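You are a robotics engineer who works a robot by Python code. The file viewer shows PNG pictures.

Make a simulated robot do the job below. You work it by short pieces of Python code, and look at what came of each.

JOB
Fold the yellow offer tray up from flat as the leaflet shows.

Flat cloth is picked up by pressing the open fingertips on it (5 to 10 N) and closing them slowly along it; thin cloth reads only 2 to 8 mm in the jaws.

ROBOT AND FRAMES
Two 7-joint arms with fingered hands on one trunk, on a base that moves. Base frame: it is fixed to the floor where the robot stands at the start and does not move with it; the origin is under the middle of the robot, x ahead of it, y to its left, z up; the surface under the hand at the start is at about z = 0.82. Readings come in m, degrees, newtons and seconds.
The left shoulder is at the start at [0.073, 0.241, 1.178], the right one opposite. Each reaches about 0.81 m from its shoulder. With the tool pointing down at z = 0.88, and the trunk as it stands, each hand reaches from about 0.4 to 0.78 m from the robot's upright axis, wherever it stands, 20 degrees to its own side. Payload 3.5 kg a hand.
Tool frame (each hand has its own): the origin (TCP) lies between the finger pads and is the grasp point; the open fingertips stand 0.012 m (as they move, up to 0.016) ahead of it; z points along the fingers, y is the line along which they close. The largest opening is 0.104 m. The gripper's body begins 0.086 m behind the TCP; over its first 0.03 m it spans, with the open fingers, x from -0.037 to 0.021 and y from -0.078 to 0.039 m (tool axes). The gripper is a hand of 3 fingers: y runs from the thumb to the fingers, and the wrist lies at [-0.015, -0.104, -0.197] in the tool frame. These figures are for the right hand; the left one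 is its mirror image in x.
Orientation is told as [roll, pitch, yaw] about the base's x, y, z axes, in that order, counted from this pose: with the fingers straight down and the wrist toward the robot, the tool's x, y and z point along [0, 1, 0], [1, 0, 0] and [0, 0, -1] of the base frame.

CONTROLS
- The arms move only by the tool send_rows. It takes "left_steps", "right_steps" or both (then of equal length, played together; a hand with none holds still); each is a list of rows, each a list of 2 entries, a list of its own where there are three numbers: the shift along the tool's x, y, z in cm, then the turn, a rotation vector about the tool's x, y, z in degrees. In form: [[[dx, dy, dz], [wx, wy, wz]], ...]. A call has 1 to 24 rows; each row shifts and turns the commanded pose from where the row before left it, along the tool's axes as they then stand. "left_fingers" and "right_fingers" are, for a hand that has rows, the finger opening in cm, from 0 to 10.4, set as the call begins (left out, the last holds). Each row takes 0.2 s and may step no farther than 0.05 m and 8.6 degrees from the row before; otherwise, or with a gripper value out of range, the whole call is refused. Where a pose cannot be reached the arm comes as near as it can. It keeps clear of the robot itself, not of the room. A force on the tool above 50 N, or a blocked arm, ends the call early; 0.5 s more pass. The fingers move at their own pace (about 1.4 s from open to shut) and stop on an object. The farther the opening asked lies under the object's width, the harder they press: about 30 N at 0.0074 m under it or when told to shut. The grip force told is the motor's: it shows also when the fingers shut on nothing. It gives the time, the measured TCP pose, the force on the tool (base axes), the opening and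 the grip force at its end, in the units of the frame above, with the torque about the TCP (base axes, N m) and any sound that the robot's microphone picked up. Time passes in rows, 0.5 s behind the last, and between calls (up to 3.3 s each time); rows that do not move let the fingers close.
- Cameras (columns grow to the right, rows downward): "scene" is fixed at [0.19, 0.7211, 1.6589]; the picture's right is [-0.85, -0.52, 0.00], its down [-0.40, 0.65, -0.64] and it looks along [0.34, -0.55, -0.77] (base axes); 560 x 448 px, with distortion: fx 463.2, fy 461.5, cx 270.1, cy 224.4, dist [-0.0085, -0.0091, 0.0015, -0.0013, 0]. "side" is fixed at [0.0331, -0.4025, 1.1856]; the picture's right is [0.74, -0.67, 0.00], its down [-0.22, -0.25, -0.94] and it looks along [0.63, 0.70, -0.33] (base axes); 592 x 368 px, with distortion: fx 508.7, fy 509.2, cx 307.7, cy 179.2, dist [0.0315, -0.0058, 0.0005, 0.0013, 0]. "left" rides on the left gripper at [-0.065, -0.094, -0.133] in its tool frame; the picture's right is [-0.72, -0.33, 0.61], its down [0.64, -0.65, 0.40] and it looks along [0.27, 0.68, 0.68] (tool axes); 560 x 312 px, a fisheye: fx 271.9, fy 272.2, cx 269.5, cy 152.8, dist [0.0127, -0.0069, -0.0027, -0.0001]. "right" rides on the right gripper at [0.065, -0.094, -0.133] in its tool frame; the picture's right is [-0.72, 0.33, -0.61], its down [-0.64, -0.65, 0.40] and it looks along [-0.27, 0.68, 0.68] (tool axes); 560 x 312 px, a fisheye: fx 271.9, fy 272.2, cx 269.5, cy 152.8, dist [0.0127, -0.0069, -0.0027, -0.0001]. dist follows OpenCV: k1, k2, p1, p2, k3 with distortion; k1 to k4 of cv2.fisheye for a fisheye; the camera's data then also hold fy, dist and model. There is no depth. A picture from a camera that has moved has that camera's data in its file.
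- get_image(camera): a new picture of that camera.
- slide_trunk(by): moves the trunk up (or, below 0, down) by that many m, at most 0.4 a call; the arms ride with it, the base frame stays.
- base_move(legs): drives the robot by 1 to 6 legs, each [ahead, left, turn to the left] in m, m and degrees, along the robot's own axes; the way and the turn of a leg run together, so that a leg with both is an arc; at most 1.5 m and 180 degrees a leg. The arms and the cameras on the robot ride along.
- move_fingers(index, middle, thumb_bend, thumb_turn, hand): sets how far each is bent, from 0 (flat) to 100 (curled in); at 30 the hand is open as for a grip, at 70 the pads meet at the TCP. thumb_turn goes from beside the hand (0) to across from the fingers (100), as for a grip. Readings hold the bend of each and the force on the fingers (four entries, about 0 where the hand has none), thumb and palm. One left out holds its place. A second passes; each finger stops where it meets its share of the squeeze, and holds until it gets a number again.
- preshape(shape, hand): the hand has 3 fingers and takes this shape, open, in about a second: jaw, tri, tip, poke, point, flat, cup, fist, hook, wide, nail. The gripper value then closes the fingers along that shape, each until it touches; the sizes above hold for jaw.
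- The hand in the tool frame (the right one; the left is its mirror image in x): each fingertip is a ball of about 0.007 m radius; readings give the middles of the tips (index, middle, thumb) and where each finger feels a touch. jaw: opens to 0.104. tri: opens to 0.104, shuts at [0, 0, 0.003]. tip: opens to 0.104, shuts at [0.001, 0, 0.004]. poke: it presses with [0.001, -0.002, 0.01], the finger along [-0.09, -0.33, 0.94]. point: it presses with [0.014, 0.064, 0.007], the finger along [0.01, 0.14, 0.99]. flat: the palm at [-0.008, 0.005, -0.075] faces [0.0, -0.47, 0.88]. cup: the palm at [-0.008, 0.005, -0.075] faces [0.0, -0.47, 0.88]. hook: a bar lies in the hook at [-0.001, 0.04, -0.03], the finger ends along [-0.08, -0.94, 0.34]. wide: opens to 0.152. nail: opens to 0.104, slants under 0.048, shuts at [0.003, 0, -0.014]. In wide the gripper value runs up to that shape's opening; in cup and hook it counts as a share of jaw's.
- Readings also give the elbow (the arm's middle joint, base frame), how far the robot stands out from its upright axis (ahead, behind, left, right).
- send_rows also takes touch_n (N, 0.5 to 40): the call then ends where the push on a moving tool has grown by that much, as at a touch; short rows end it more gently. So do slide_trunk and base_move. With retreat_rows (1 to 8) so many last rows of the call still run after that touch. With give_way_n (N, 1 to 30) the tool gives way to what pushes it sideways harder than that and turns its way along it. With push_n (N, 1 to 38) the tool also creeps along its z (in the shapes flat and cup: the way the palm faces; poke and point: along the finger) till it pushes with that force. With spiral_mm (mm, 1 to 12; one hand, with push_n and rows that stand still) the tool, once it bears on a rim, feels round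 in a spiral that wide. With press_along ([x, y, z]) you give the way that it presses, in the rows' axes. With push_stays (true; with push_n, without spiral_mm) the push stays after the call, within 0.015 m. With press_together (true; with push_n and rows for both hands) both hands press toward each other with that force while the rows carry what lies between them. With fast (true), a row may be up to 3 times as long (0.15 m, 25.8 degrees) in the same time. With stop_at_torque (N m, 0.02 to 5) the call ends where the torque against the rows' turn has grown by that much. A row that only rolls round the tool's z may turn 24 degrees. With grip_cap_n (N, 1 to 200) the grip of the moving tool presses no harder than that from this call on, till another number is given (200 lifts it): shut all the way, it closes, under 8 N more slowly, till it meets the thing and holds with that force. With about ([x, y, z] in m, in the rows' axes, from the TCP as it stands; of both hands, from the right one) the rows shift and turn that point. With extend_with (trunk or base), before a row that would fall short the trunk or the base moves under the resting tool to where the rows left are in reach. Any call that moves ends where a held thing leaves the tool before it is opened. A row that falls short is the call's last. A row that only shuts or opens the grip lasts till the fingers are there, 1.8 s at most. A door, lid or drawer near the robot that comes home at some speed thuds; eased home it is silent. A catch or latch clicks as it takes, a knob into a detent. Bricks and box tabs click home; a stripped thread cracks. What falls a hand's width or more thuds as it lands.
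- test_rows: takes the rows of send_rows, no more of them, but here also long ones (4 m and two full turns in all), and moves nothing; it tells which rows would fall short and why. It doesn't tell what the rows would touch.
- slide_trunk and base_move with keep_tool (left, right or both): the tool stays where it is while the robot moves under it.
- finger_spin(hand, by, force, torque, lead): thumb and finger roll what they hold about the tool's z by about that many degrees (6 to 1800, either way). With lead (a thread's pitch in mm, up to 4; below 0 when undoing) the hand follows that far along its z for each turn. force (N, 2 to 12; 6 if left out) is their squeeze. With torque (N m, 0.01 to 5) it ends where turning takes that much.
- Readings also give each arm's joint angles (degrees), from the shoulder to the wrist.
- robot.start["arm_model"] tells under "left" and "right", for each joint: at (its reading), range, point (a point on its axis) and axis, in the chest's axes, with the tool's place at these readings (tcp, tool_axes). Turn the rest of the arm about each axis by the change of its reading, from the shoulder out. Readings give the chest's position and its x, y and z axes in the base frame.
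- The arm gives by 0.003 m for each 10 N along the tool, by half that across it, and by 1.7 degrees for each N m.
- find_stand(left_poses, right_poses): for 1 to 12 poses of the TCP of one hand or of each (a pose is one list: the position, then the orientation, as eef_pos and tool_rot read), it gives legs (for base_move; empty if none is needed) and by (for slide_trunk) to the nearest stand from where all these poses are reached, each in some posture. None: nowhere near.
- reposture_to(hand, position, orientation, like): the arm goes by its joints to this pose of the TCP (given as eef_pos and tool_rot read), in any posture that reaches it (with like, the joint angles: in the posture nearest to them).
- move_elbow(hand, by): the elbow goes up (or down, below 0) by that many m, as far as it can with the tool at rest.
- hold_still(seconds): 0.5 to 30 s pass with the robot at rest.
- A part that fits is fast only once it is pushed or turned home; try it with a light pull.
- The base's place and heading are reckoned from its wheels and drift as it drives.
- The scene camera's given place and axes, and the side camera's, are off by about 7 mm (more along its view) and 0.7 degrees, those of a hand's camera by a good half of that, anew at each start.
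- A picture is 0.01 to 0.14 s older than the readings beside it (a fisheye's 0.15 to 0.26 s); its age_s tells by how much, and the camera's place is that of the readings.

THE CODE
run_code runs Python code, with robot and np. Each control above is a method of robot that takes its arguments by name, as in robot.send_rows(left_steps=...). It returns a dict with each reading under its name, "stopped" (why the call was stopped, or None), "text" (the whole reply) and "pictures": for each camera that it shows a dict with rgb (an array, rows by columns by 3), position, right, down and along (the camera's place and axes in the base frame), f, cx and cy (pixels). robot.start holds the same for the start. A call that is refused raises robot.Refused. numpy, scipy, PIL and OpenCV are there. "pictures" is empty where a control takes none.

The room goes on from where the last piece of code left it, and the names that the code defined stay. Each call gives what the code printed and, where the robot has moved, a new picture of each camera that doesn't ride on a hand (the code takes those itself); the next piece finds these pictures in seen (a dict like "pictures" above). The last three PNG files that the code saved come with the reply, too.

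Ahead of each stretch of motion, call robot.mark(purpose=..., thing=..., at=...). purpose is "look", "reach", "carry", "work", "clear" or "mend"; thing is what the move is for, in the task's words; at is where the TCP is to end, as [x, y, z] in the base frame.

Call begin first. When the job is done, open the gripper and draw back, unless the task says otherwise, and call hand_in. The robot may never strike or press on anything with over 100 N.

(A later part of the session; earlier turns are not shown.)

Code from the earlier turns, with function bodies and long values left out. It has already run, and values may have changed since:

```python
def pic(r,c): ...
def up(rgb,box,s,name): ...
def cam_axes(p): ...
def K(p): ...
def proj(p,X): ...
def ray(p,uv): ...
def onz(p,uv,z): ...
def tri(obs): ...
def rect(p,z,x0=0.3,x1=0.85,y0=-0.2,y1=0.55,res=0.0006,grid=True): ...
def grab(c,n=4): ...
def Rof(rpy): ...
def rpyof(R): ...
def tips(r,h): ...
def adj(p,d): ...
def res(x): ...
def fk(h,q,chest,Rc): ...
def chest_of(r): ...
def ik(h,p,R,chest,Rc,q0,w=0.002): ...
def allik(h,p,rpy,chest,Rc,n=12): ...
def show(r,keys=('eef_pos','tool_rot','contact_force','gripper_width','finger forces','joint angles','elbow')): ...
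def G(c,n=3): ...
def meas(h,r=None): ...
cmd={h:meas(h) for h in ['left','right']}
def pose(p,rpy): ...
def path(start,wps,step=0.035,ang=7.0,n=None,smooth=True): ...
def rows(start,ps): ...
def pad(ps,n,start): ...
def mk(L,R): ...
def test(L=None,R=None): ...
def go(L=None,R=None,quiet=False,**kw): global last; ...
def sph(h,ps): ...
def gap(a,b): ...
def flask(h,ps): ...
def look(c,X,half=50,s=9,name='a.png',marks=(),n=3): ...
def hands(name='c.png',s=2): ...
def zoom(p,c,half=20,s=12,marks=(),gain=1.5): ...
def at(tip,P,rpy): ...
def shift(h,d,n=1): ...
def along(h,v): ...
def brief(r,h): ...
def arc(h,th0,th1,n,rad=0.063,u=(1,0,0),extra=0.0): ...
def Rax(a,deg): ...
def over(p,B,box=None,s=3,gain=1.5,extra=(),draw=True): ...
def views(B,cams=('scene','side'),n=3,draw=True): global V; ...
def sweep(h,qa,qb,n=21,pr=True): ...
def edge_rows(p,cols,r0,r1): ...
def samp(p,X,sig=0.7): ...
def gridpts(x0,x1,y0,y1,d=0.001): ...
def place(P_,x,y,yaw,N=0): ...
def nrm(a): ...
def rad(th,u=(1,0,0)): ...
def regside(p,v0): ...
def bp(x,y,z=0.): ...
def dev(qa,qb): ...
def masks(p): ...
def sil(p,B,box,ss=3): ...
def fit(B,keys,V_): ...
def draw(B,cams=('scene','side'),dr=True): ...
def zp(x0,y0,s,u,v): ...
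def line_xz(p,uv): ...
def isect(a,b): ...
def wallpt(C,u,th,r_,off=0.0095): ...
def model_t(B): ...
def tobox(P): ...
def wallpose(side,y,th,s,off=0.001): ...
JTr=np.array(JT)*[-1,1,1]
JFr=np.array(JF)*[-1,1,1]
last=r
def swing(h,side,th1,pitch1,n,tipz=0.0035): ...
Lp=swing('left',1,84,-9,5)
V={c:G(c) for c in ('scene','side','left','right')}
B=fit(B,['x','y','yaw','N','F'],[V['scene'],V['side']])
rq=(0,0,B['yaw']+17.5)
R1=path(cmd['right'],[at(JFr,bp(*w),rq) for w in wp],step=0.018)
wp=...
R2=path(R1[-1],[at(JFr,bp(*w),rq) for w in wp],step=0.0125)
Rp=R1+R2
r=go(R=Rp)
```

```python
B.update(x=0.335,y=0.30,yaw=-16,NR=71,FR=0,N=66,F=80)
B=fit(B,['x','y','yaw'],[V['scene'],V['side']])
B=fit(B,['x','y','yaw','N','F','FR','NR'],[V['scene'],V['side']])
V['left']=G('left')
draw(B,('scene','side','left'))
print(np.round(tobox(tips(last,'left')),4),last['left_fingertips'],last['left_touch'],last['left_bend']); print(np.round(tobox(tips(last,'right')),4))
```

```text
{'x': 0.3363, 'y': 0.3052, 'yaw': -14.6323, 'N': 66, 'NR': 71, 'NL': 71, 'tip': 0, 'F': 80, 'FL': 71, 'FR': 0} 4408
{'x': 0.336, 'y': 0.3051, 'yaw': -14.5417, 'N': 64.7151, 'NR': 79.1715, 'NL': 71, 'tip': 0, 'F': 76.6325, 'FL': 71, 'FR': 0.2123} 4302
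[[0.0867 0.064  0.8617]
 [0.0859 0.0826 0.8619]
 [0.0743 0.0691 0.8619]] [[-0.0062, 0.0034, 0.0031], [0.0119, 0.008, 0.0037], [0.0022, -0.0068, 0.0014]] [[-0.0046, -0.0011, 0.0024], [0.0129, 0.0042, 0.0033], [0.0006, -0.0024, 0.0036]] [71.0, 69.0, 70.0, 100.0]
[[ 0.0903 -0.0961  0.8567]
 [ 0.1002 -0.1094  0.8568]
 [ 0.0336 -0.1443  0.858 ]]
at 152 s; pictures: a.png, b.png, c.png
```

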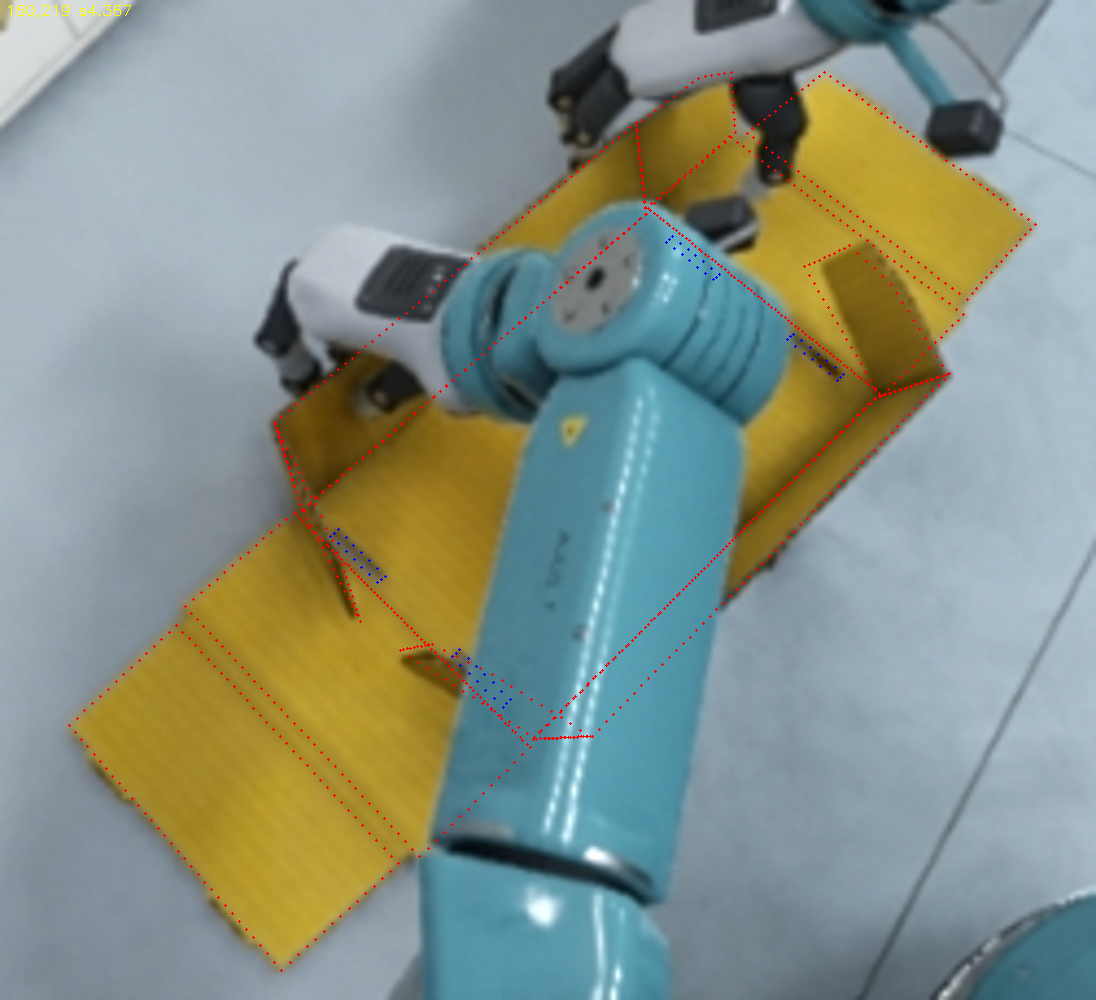

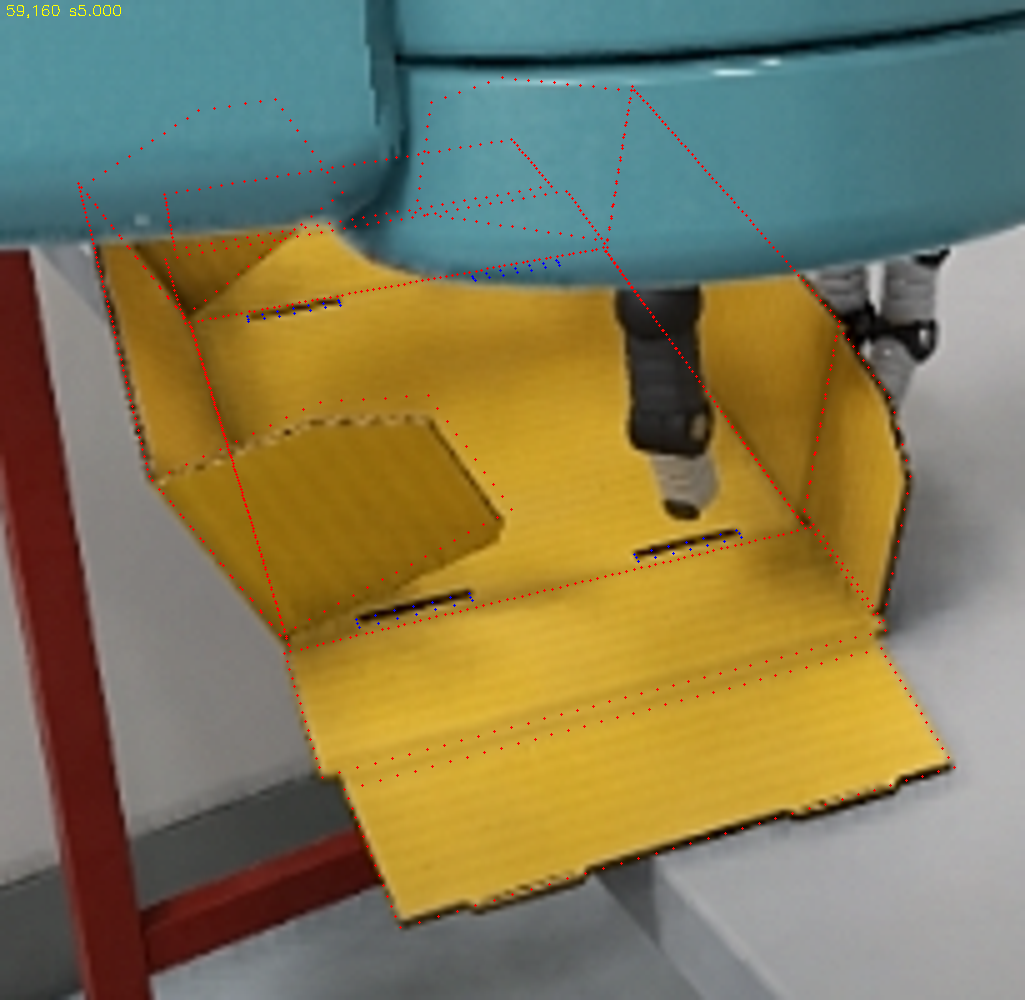

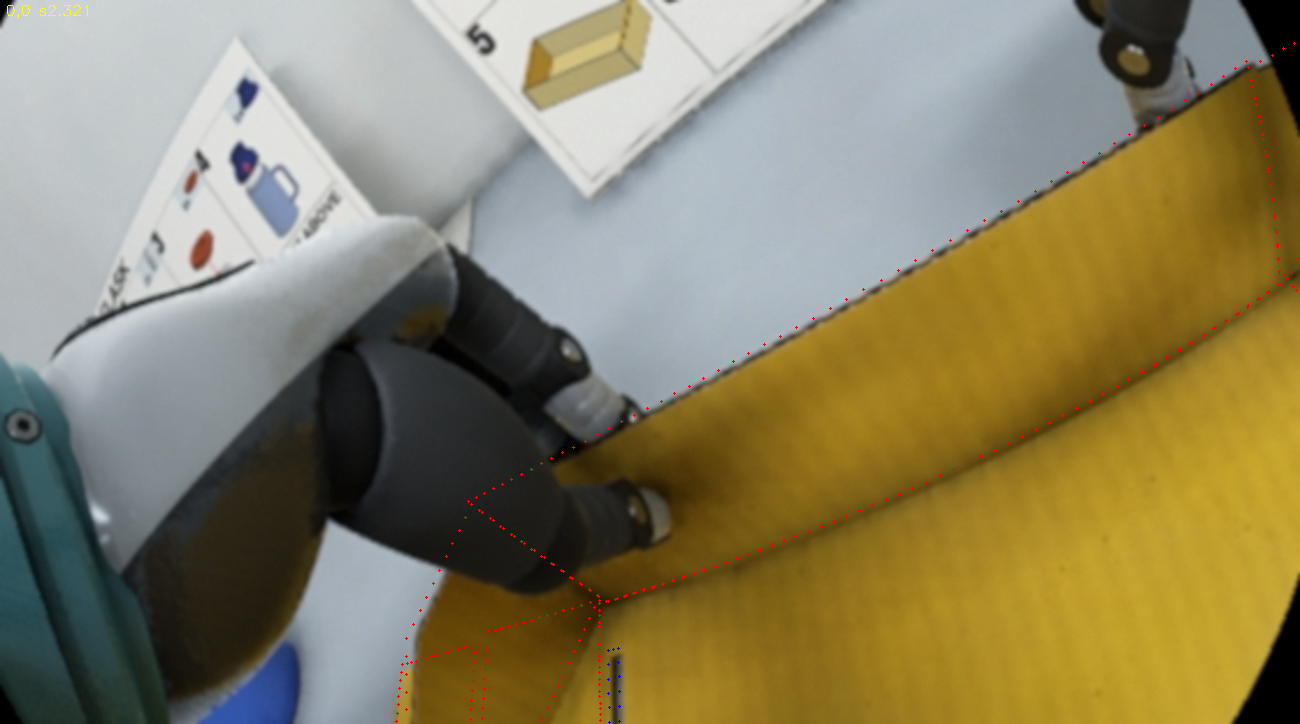

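```python
B.update(NR=71,FR=0)
cmd['left']=meas('left'); cmd['right']=meas('right')
IXJ=np.array([0.0052,0.0365,0.0043]); rq=tuple(rpyof(cmd['right'][1])); rq=(0,0,rq[2])
Lp=shift('left',[0,0,-0.004],5)
Rp=path(cmd['right'],[at(IXJ,bp(0.097,-0.115,0.856),rq),at(IXJ,bp(0.097,-0.155,0.854),rq),at(IXJ,bp(0.092,-0.169,0.853),rq)],n=5)
robot.mark(purpose='mend',thing='far right ear of the tray',at=[float(v) for v in Rp[-1][0]])
r=go(L=Lp,R=Rp)
V={c:G(c) for c in ('scene','side','left','right')}
B=fit(B,['x','y','yaw','N','F'],[V['scene'],V['side']])
print(np.round(tobox(tips(r,'left')),4)); print(np.round(tobox(tips(r,'right')),4))
draw(B,('scene','side','left'))
```

```text
left err mm [1.6 0.1 3.5] deg [-0.2 -0.2 -0.1]
right err mm [-0.9  1.3  1.3] deg [ 0.1 -0.1  0.1]
t 153.7 stopped None
  left {'eef_pos': [0.4335, 0.3514, 0.8638], 'tool_rot': [0.2, -8.7, 1.9], 'contact_force': [-1.5, -1.2, 16.0], 'gripper_width': 0.0001, 'finger forces': [18.1, 15.8, 0.0, 0.0, 40.0, 0.0], 'joint angles': [83.6, 26.0, -78.9, 101.8, 30.0, -83.4, 75.0], 'elbow': [0.1921, 0.6178, 1.0219]}
  right {'eef_pos': [0.3496, 0.1016, 0.8586], 'tool_rot': [0.1, -0.1, 21.5], 'contact_force': [0.2, 0.0, 0.3], 'gripper_width': 0.0606, 'finger forces': [0.4, 0.0, 0.1, 0.0, 0.1, 0.0], 'joint angles': [106.8, 53.1, -106.0, 121.0, 53.4, -55.3, 60.5], 'elbow': [0.1369, -0.1939, 1.1142]}
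   > left joints allow a turn about the tool's z of: [140.0, -110.0]
   > right joints allow a turn about the tool's z of: [130.0, -200.0]
{'x': 0.3372, 'y': 0.3042, 'yaw': -13.8469, 'N': 66.0023, 'NR': 71, 'NL': 71, 'tip': 0, 'F': 76.2102, 'FL': 71, 'FR': 0} 3543
[[0.0876 0.064  0.8612]
 [0.0865 0.0836 0.8607]
 [0.0753 0.0692 0.8614]]
[[ 0.0873 -0.1684  0.8544]
 [ 0.0971 -0.1818  0.8545]
 [ 0.0301 -0.216   0.8555]]
at 154 s; pictures: scene, side, a.png, b.png, c.png
```

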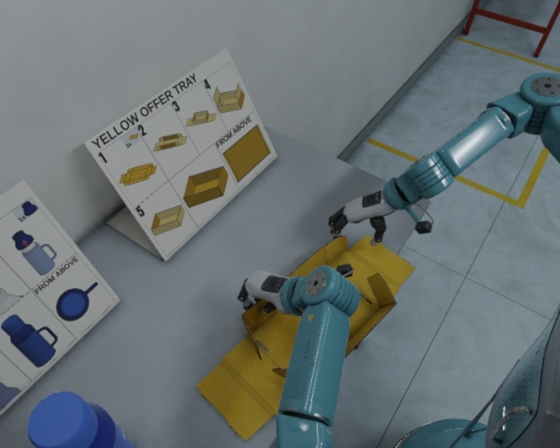

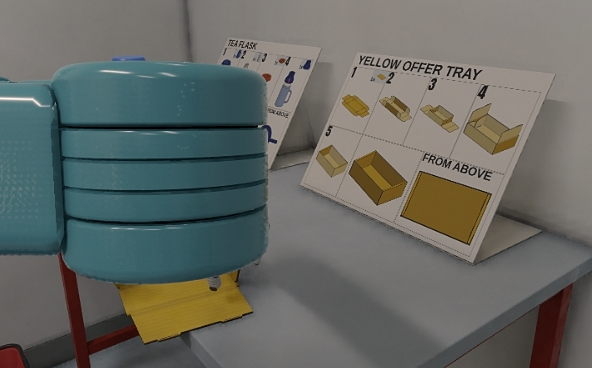

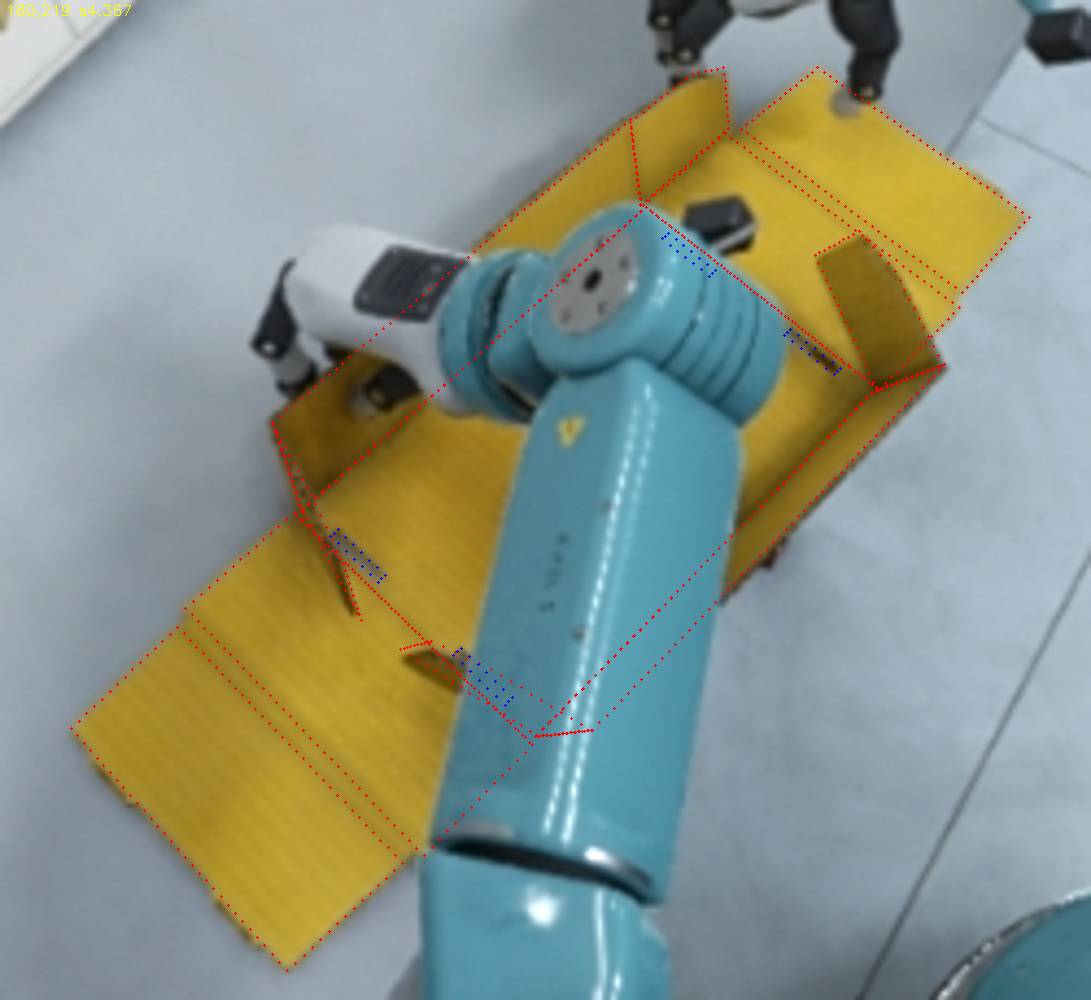

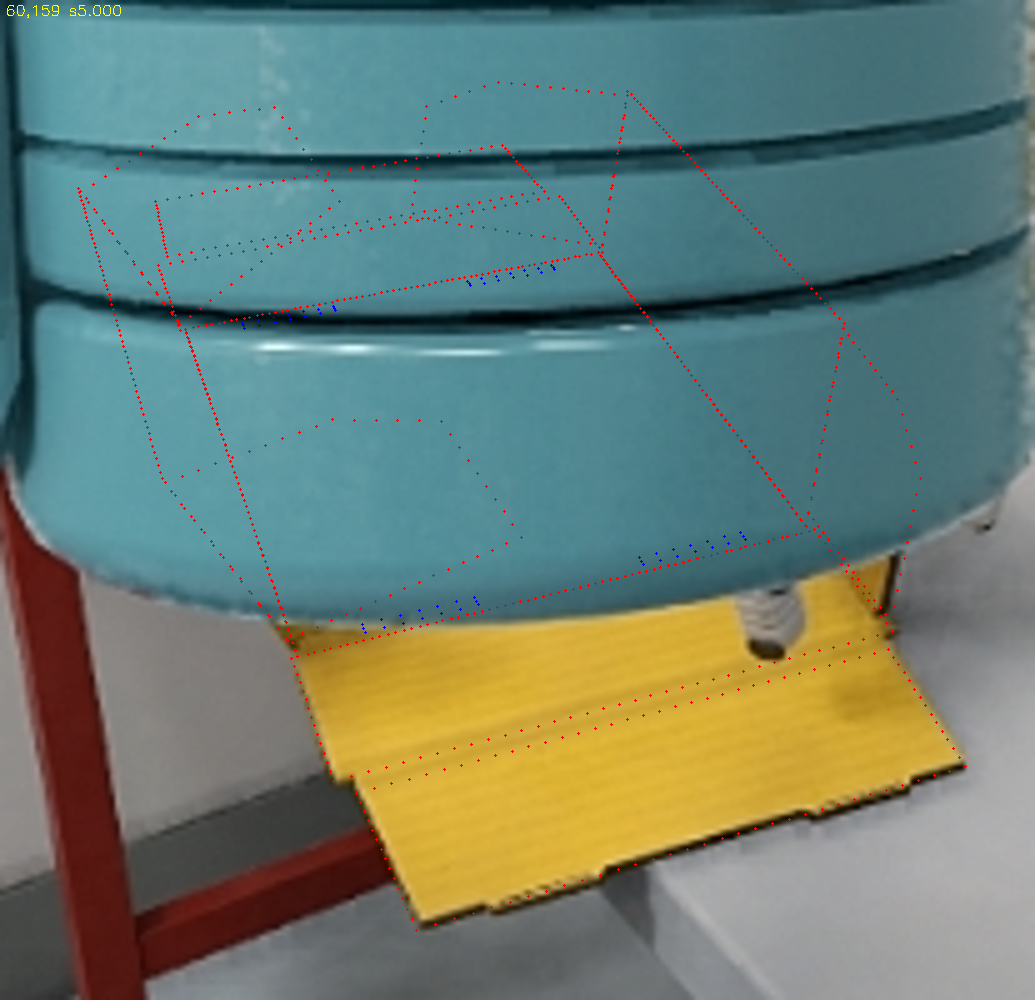

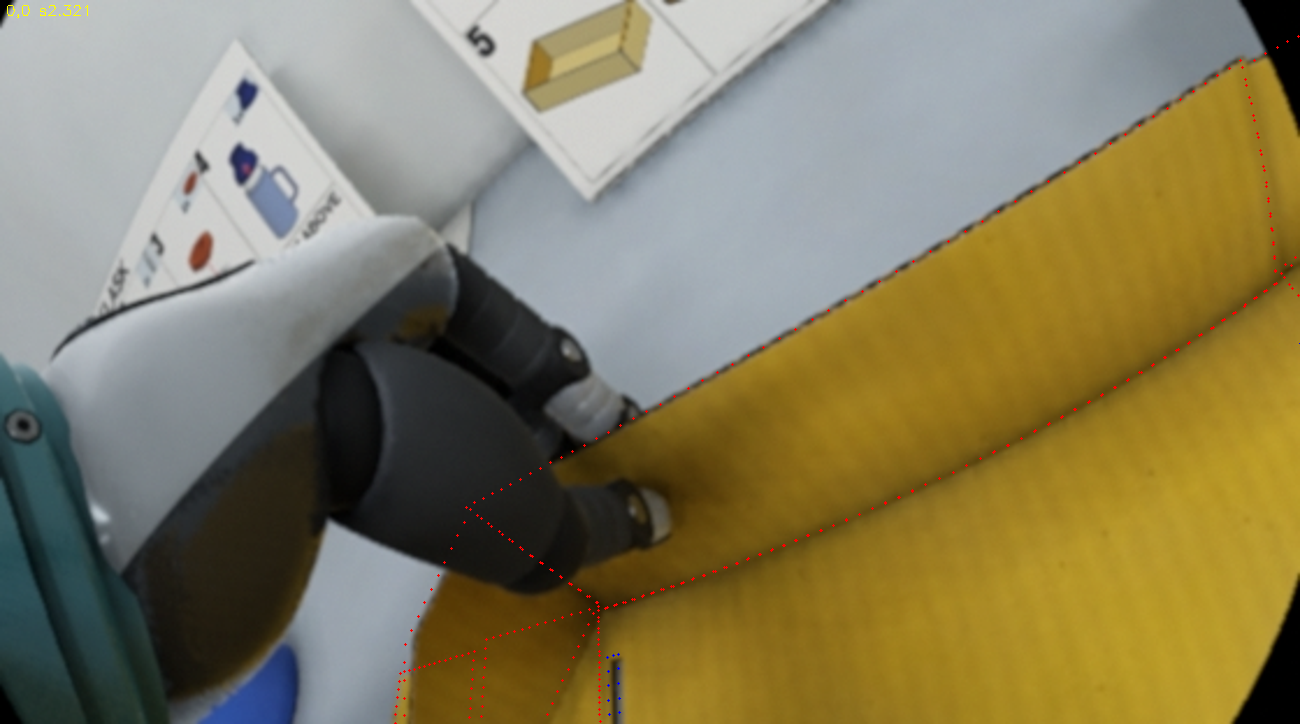

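```python
cmd['left']=meas('left'); cmd['right']=meas('right')
Lp=shift('left',[0,0,-0.003],2)
Rp=[cmd['right']]+path(cmd['right'],[at(IXJ,bp(0.074,-0.168,0.853),rq),at(IXJ,bp(0.0593,-0.164,0.853),rq)],n=6)
robot.mark(purpose='work',thing='far right ear of the tray',at=[float(v) for v in Rp[-1][0]])
r=go(L=Lp,R=Rp)
V={c:G(c) for c in ('scene','side','left','right')}
B.update(FR=30)
B=fit(B,['x','y','yaw','F','FR'],[V['scene'],V['side']])
print(np.round(tobox(tips(r,'left')),4)); print(np.round(tobox(tips(r,'right')),4))
draw(B,('scene','right','left'))
```

```text
left err mm [-0.4 -0.6  0.7] deg [-0.1 -0.1 -0. ]
right err mm [ 0.3  0.3 -1.5] deg [-0.4 -0.1 -0.2]
t 155.6 stopped None
  left {'eef_pos': [0.4331, 0.3508, 0.8615], 'tool_rot': [0.1, -8.8, 1.9], 'contact_force': [-3.4, -3.7, 18.8], 'gripper_width': 0.0001, 'finger forces': [18.0, 17.8, 0.0, 0.0, 42.8, 0.1], 'joint angles': [83.4, 25.9, -79.0, 101.8, 29.6, -83.3, 75.2], 'elbow': [0.1922, 0.6184, 1.024]}
  right {'eef_pos': [0.3237, 0.1129, 0.8558], 'tool_rot': [-0.4, 0.1, 21.2], 'contact_force': [0.0, -0.9, 1.4], 'gripper_width': 0.0603, 'finger forces': [1.3, 0.0, 0.1, 0.0, 0.1, 0.1], 'joint angles': [105.6, 52.9, -105.4, 127.0, 49.6, -59.8, 66.2], 'elbow': [0.1326, -0.1928, 1.1084]}
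   > left joints allow a turn about the tool's z of: [140.0, -110.0]
   > right joints allow a turn about the tool's z of: [120.0, -210.0]
{'x': 0.3372, 'y': 0.3041, 'yaw': -13.8881, 'N': 66.0023, 'NR': 71, 'NL': 71, 'tip': 0, 'F': 75.143, 'FL': 71, 'FR': 40.3609} 3334
[[0.0873 0.0634 0.8589]
 [0.0864 0.0846 0.8579]
 [0.0758 0.0704 0.8583]]
[[ 0.0597 -0.1636  0.8514]
 [ 0.0694 -0.1771  0.8517]
 [ 0.0022 -0.211   0.8529]]
at 156 s; pictures: scene, side, a.png, b.png, c.png
```

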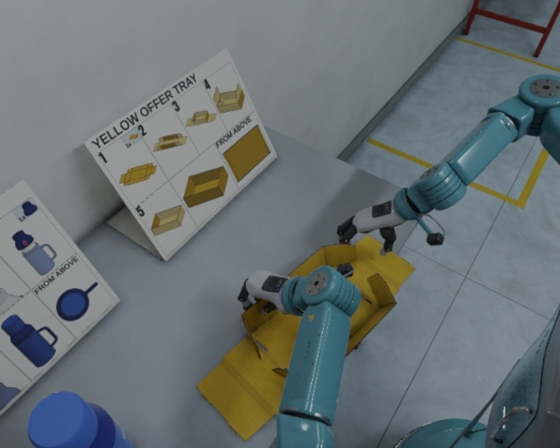

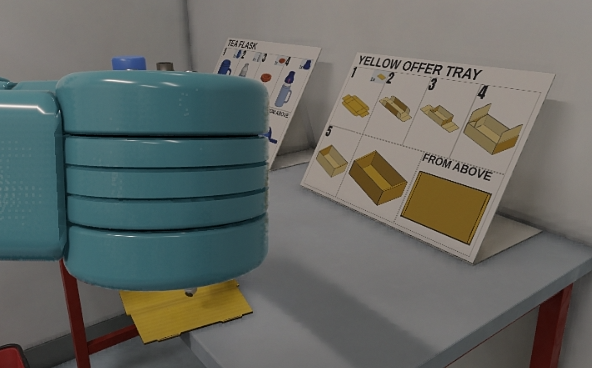

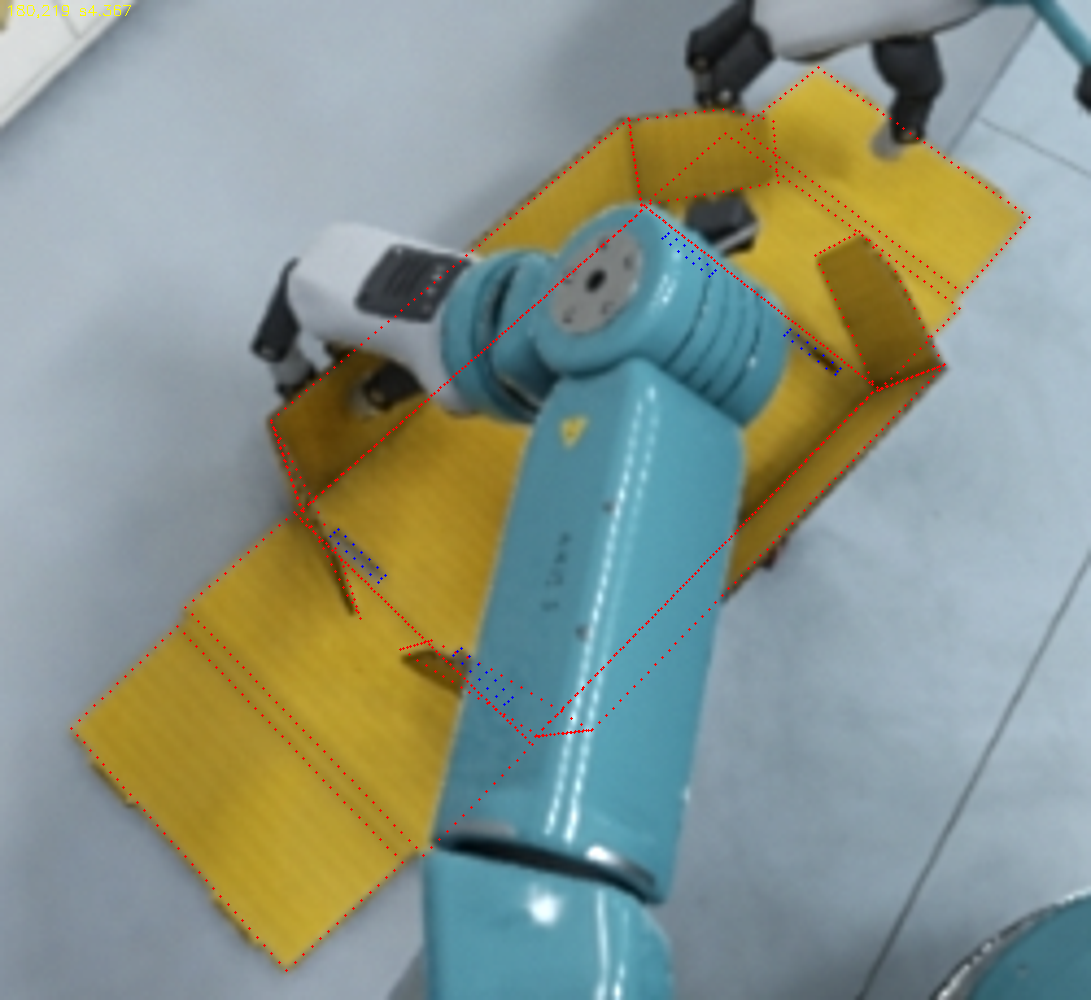

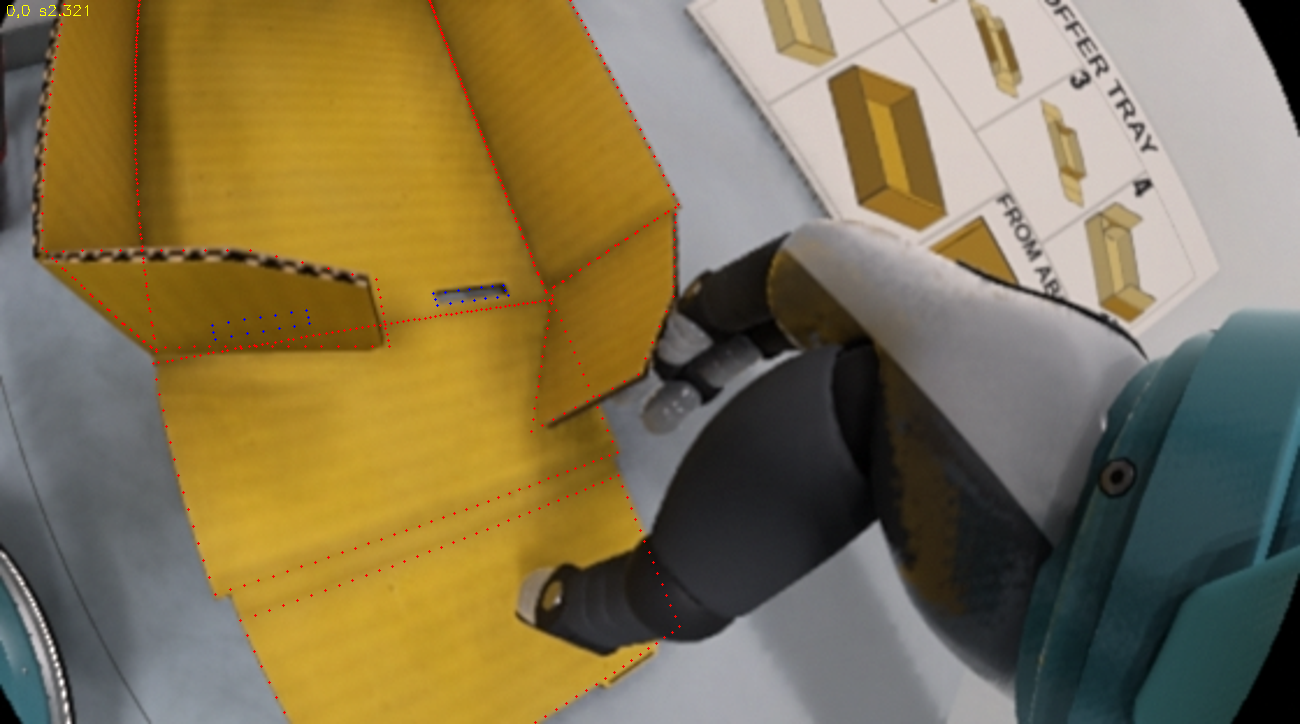

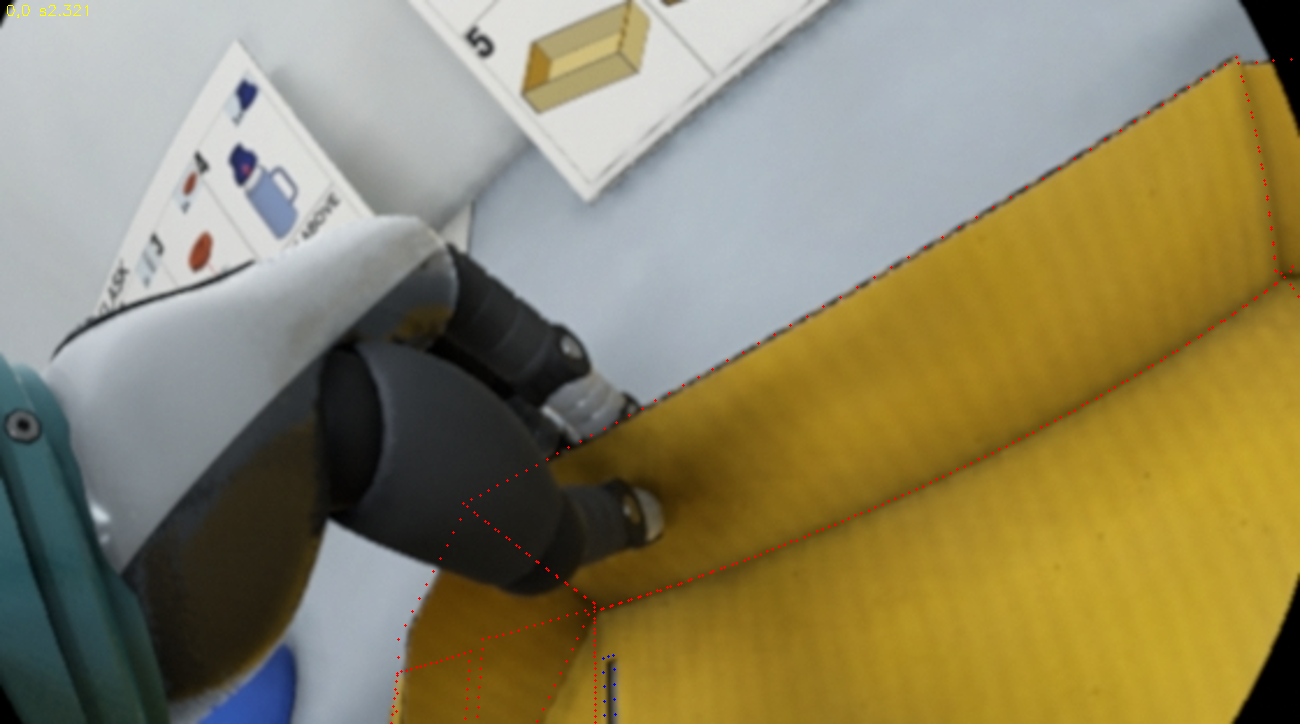

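```python
cmd['right']=meas('right')
wp=[(0.0366,-0.149,0.855),(0.025,-0.1237,0.857),(0.025,-0.103,0.858),(0.031,-0.089,0.859)]
Rp=path(cmd['right'],[at(IXJ,bp(*w),rq) for w in wp],step=0.012)
print(len(Rp),min(gap(meas('left'),p)[0] for p in Rp))
robot.mark(purpose='work',thing='far right ear of the tray',at=[float(v) for v in Rp[-1][0]])
r=go(R=Rp)
V={c:G(c) for c in ('scene','side','left','right')}
B.update(FR=130)
B=fit(B,['x','y','yaw','F','N'],[V['scene'],V['side']])
print(np.round(tobox(tips(r,'left')),4)); print(np.round(tobox(tips(r,'right')),4))
draw(B,('scene','right','left'))
```

```text
9 0.04
right err mm [ 0.3 -0.7  1.3] deg [0.2 0.1 0.2]
t 157.9 stopped None
  left {'eef_pos': [0.4343, 0.3516, 0.8621], 'tool_rot': [0.1, -8.7, 1.9], 'contact_force': [0.2, -4.0, 17.8], 'gripper_width': 0.0001, 'finger forces': [18.9, 17.2, 0.0, 0.0, 41.3, 0.0], 'joint angles': [83.6, 25.9, -78.9, 101.9, 29.8, -83.5, 75.1], 'elbow': [0.1945, 0.621, 1.0207]}
  right {'eef_pos': [0.3141, 0.1914, 0.8646], 'tool_rot': [0.2, 0.0, 21.6], 'contact_force': [-0.6, -1.2, -0.3], 'gripper_width': 0.06, 'finger forces': [0.1, 0.8, 0.0, 0.0, 0.1, 0.0], 'joint angles': [105.2, 38.3, -102.5, 125.6, 48.8, -67.8, 77.0], 'elbow': [0.185, -0.1316, 1.1114]}
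   > right joints allow a turn about the tool's z of: [60.0, -220.0]
{'x': 0.339, 'y': 0.3036, 'yaw': -13.0809, 'N': 64.5353, 'NR': 71, 'NL': 71, 'tip': 0, 'F': 74.6102, 'FL': 71, 'FR': 130} 5274
[[0.0878 0.0639 0.86  ]
 [0.0878 0.0841 0.8584]
 [0.0759 0.0709 0.859 ]]
[[ 0.0282 -0.0899  0.8603]
 [ 0.0378 -0.1034  0.8605]
 [-0.0296 -0.1368  0.8616]]
at 158 s; pictures: scene, side, a.png, b.png, c.png
```

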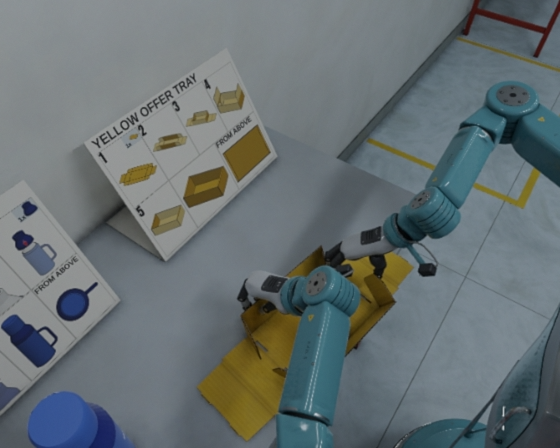

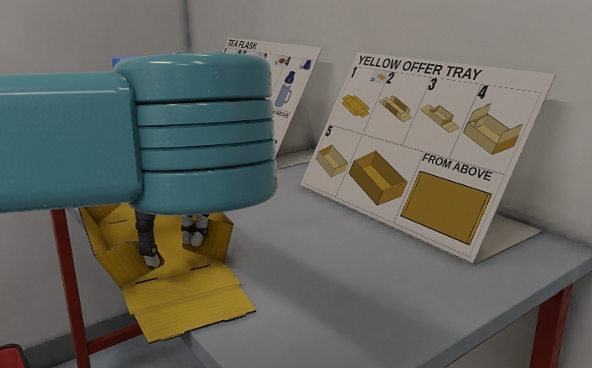

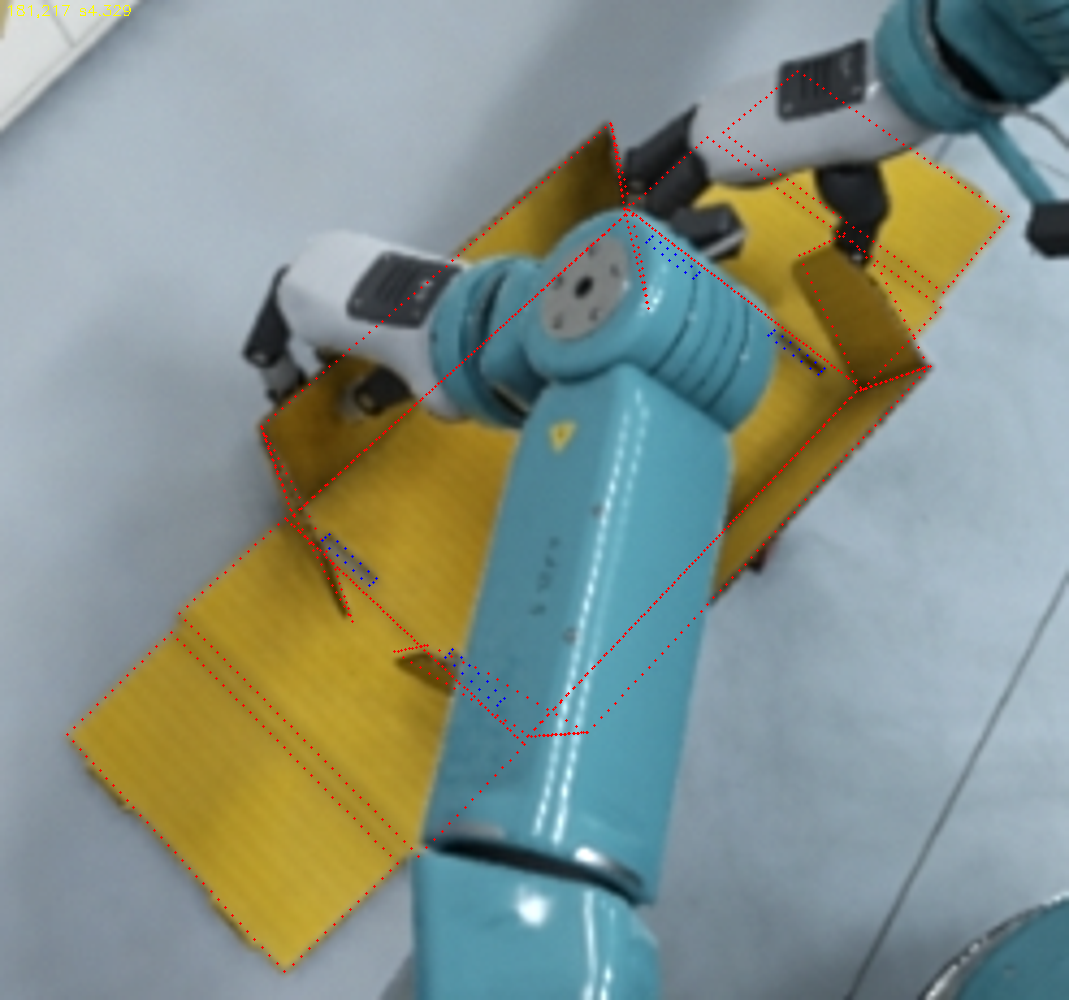

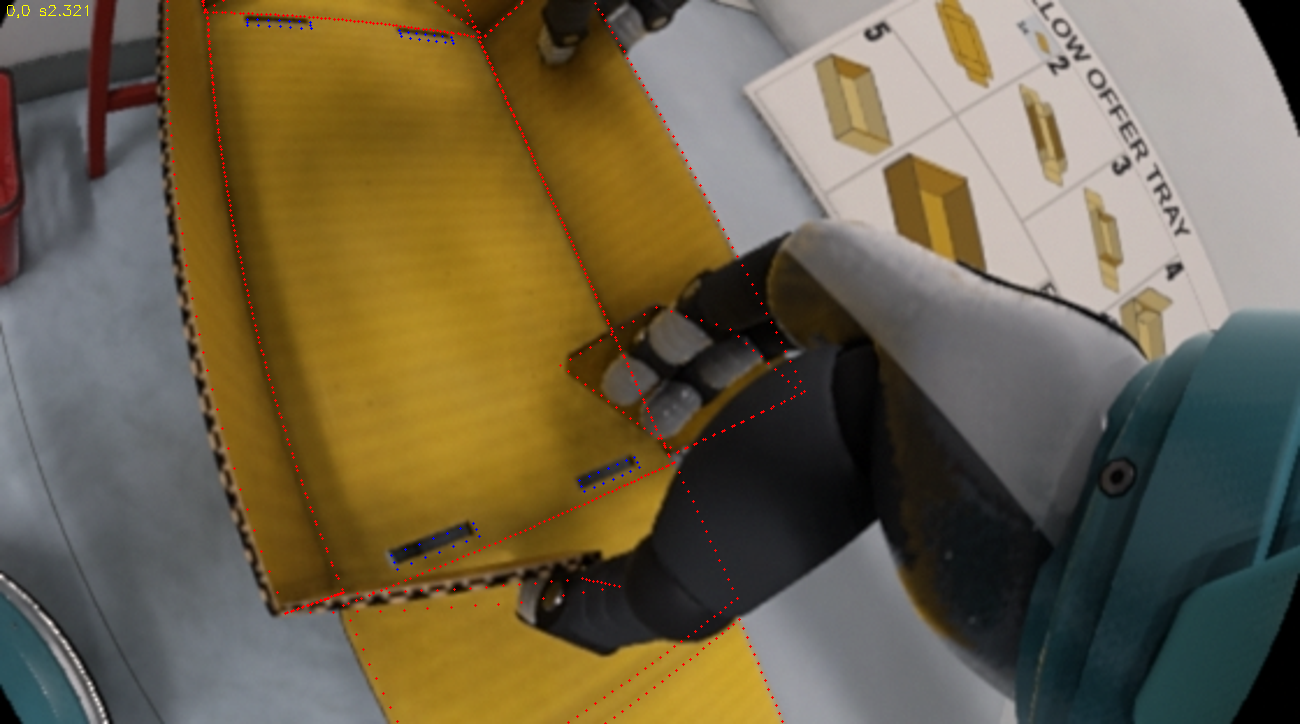

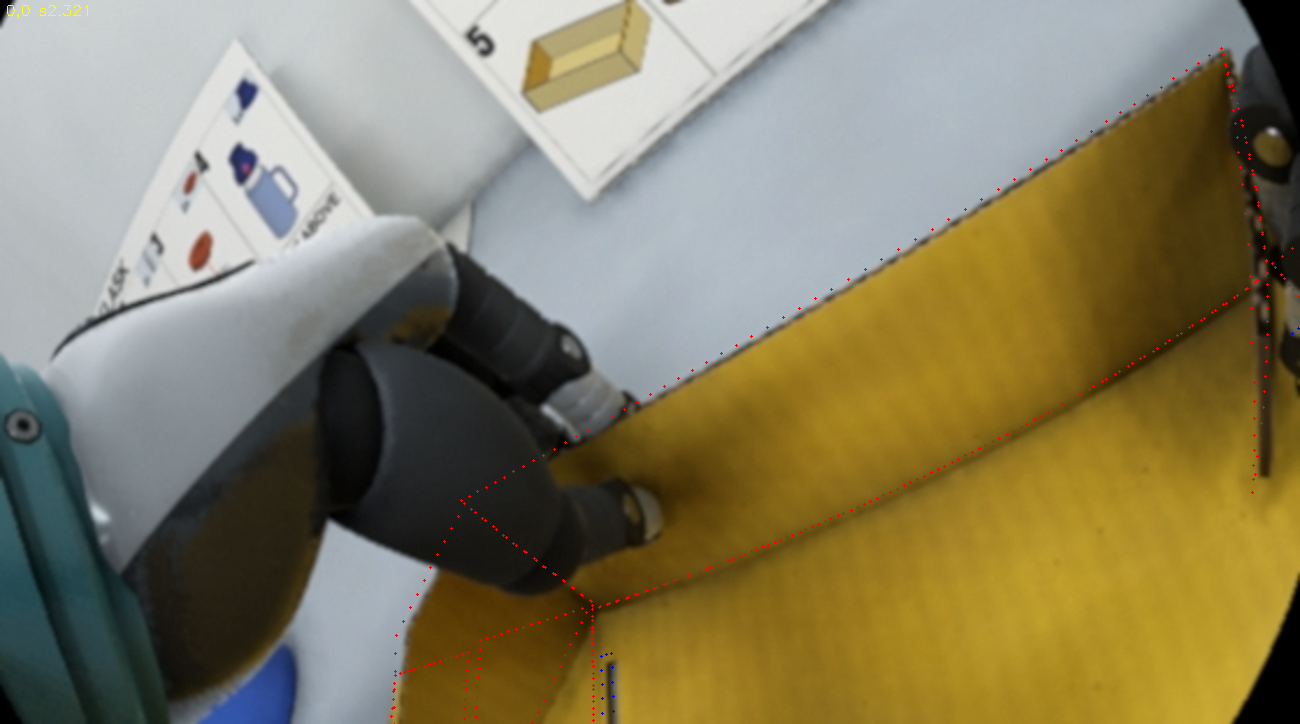

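```python
cmd['left']=meas('left'); cmd['right']=meas('right')
THJ=np.array([0.0002,-0.037,0.0026])
W=[at(IXJ,bp(0.021,-0.112,0.862),rq),at(IXJ,bp(0.026,-0.142,0.870),(0,-2,24)),at(IXJ,bp(0.040,-0.172,0.895),(0,-6,33)),
   at(THJ,(0.325,0.025,0.89),(0,-18,55)),at(THJ,(0.365,0.005,0.875),(0,-28,72))]
Rp=path(cmd['right'],W,step=0.02,ang=6)
n=len(Rp); p,Rl=cmd['left']
Lp=[cmd['left']]*6+path(cmd['left'],[(p+[0,0,0.016],Rl),(p+[0.012,0,0.036],Rl),(p+[0.046,-0.003,0.043],Rl)],n=n-6)
print(n,min(gap(a,b)[0] for a,b in zip(Lp,Rp)))
print(np.round([tobox(a[0]+a[1]@IXJ) for a in Rp],3))
test(L=Lp,R=Rp)
ch,Rc=chest_of(last); q=np.array(last['right_joint angles'])
for P in Rp[::4]+[Rp[-1],at(THJ,(0.41,0.05,0.83),(0,-35,82)),at(THJ,(0.42,0.18,0.94),(0,-15,82))]:
    q,e1,e2=ik('right',P[0],P[1],ch,Rc,q); print(np.round(q),round(e1,4),round(e2,1))
```

```text
14 0.053
[[ 0.021 -0.107  0.861]
 [ 0.023 -0.123  0.864]
 [ 0.026 -0.14   0.869]
 [ 0.029 -0.154  0.878]
 [ 0.036 -0.165  0.89 ]
 [ 0.042 -0.175  0.897]
 [ 0.048 -0.184  0.901]
 [ 0.055 -0.193  0.905]
 [ 0.062 -0.2    0.908]
 [ 0.069 -0.206  0.911]
 [ 0.075 -0.21   0.912]
 [ 0.081 -0.214  0.912]
 [ 0.088 -0.217  0.91 ]
 [ 0.094 -0.219  0.908]]
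every row is in reach
left fingertips at the last pose, as now bent (base frame): [[0.483, 0.346, 0.892], [0.487, 0.366, 0.891], [0.474, 0.356, 0.891]]
right fingertips at the last pose, as now bent (base frame): [[0.381, 0.071, 0.908], [0.397, 0.066, 0.908], [0.366, 0.006, 0.874]]
[ 106.   42. -103.  129.   49.  -68.   77.] 0.0 0.0
[ 109.   61. -104.  133.   53.  -53.   56.] 0.0 0.0
[ 105.   73. -100.  121.   87.  -31.    0.] 0.0 0.0
[ 81.  69. -77.  98. 136. -43. -66.] 0.0 0.0
[ 78.  66. -74.  91. 142. -50. -75.] 0.0 0.0
[ 74.  47. -70.  65. 148. -64. -92.] 0.0 0.0
[101.  33. -86.  76. 126. -54. -50.] 0.0 0.0
at 158 s; pictures: scene, side
```

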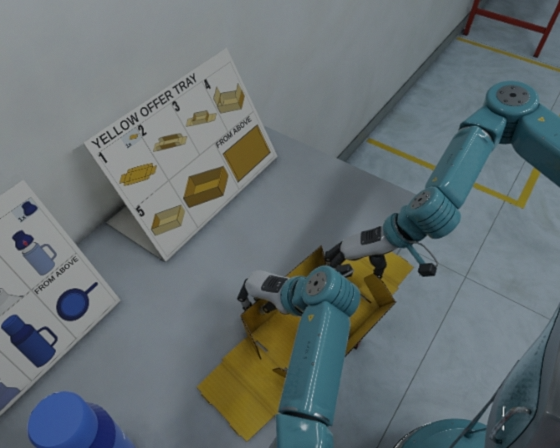

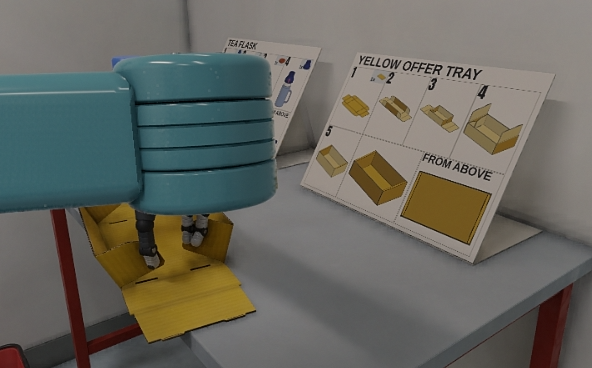

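```python
robot.mark(purpose='reach',thing='right end wall of the tray',at=[float(v) for v in Rp[-1][0]])
r=go(L=Lp,R=Rp)
print(r['left_fingertips'],r['left_touch'])
V={c:G(c) for c in ('scene','side','left','right')}
draw(B,('scene','right','left'),dr=False)
```

```text
left err mm [ -3.3   2.5 -10.5] deg [0.4 0.1 0.5]
right err mm [-0.2  1.3  0.3] deg [-0.1  0.2 -0.4]
t 162.0 stopped None
  left {'eef_pos': [0.477, 0.3511, 0.8946], 'tool_rot': [0.5, -8.6, 2.3], 'contact_force': [0.1, 0.5, 0.8], 'gripper_width': 0.0001, 'finger forces': [16.8, 10.4, 0.1, 0.0, 27.3, 0.0], 'joint angles': [87.1, 21.9, -75.6, 90.7, 33.7, -80.9, 68.0], 'elbow': [0.2041, 0.5994, 1.0391]}
  right {'eef_pos': [0.3747, 0.0361, 0.895], 'tool_rot': [0.2, -27.8, 71.5], 'contact_force': [-0.8, 1.1, 0.6], 'gripper_width': 0.0604, 'finger forces': [0.0, 0.0, 0.0, 0.1, 0.0, 0.0], 'joint angles': [87.7, 66.5, -86.9, 90.8, 149.0, -46.6, -79.9], 'elbow': [0.0716, -0.2341, 1.0769]}
   > left joints allow a turn about the tool's z of: [110.0, -90.0]
   > right joints allow a turn about the tool's z of: [30.0, -130.0]
[[-0.0059, 0.0039, 0.004], [0.0131, 0.0083, 0.0054], [0.0034, -0.0056, 0.0024]] [[-0.0052, -0.0001, 0.0035], [0.014, 0.0039, 0.0036], [0.002, -0.0011, 0.0032]]
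at 162 s; pictures: scene, side, a.png, b.png, c.png
```

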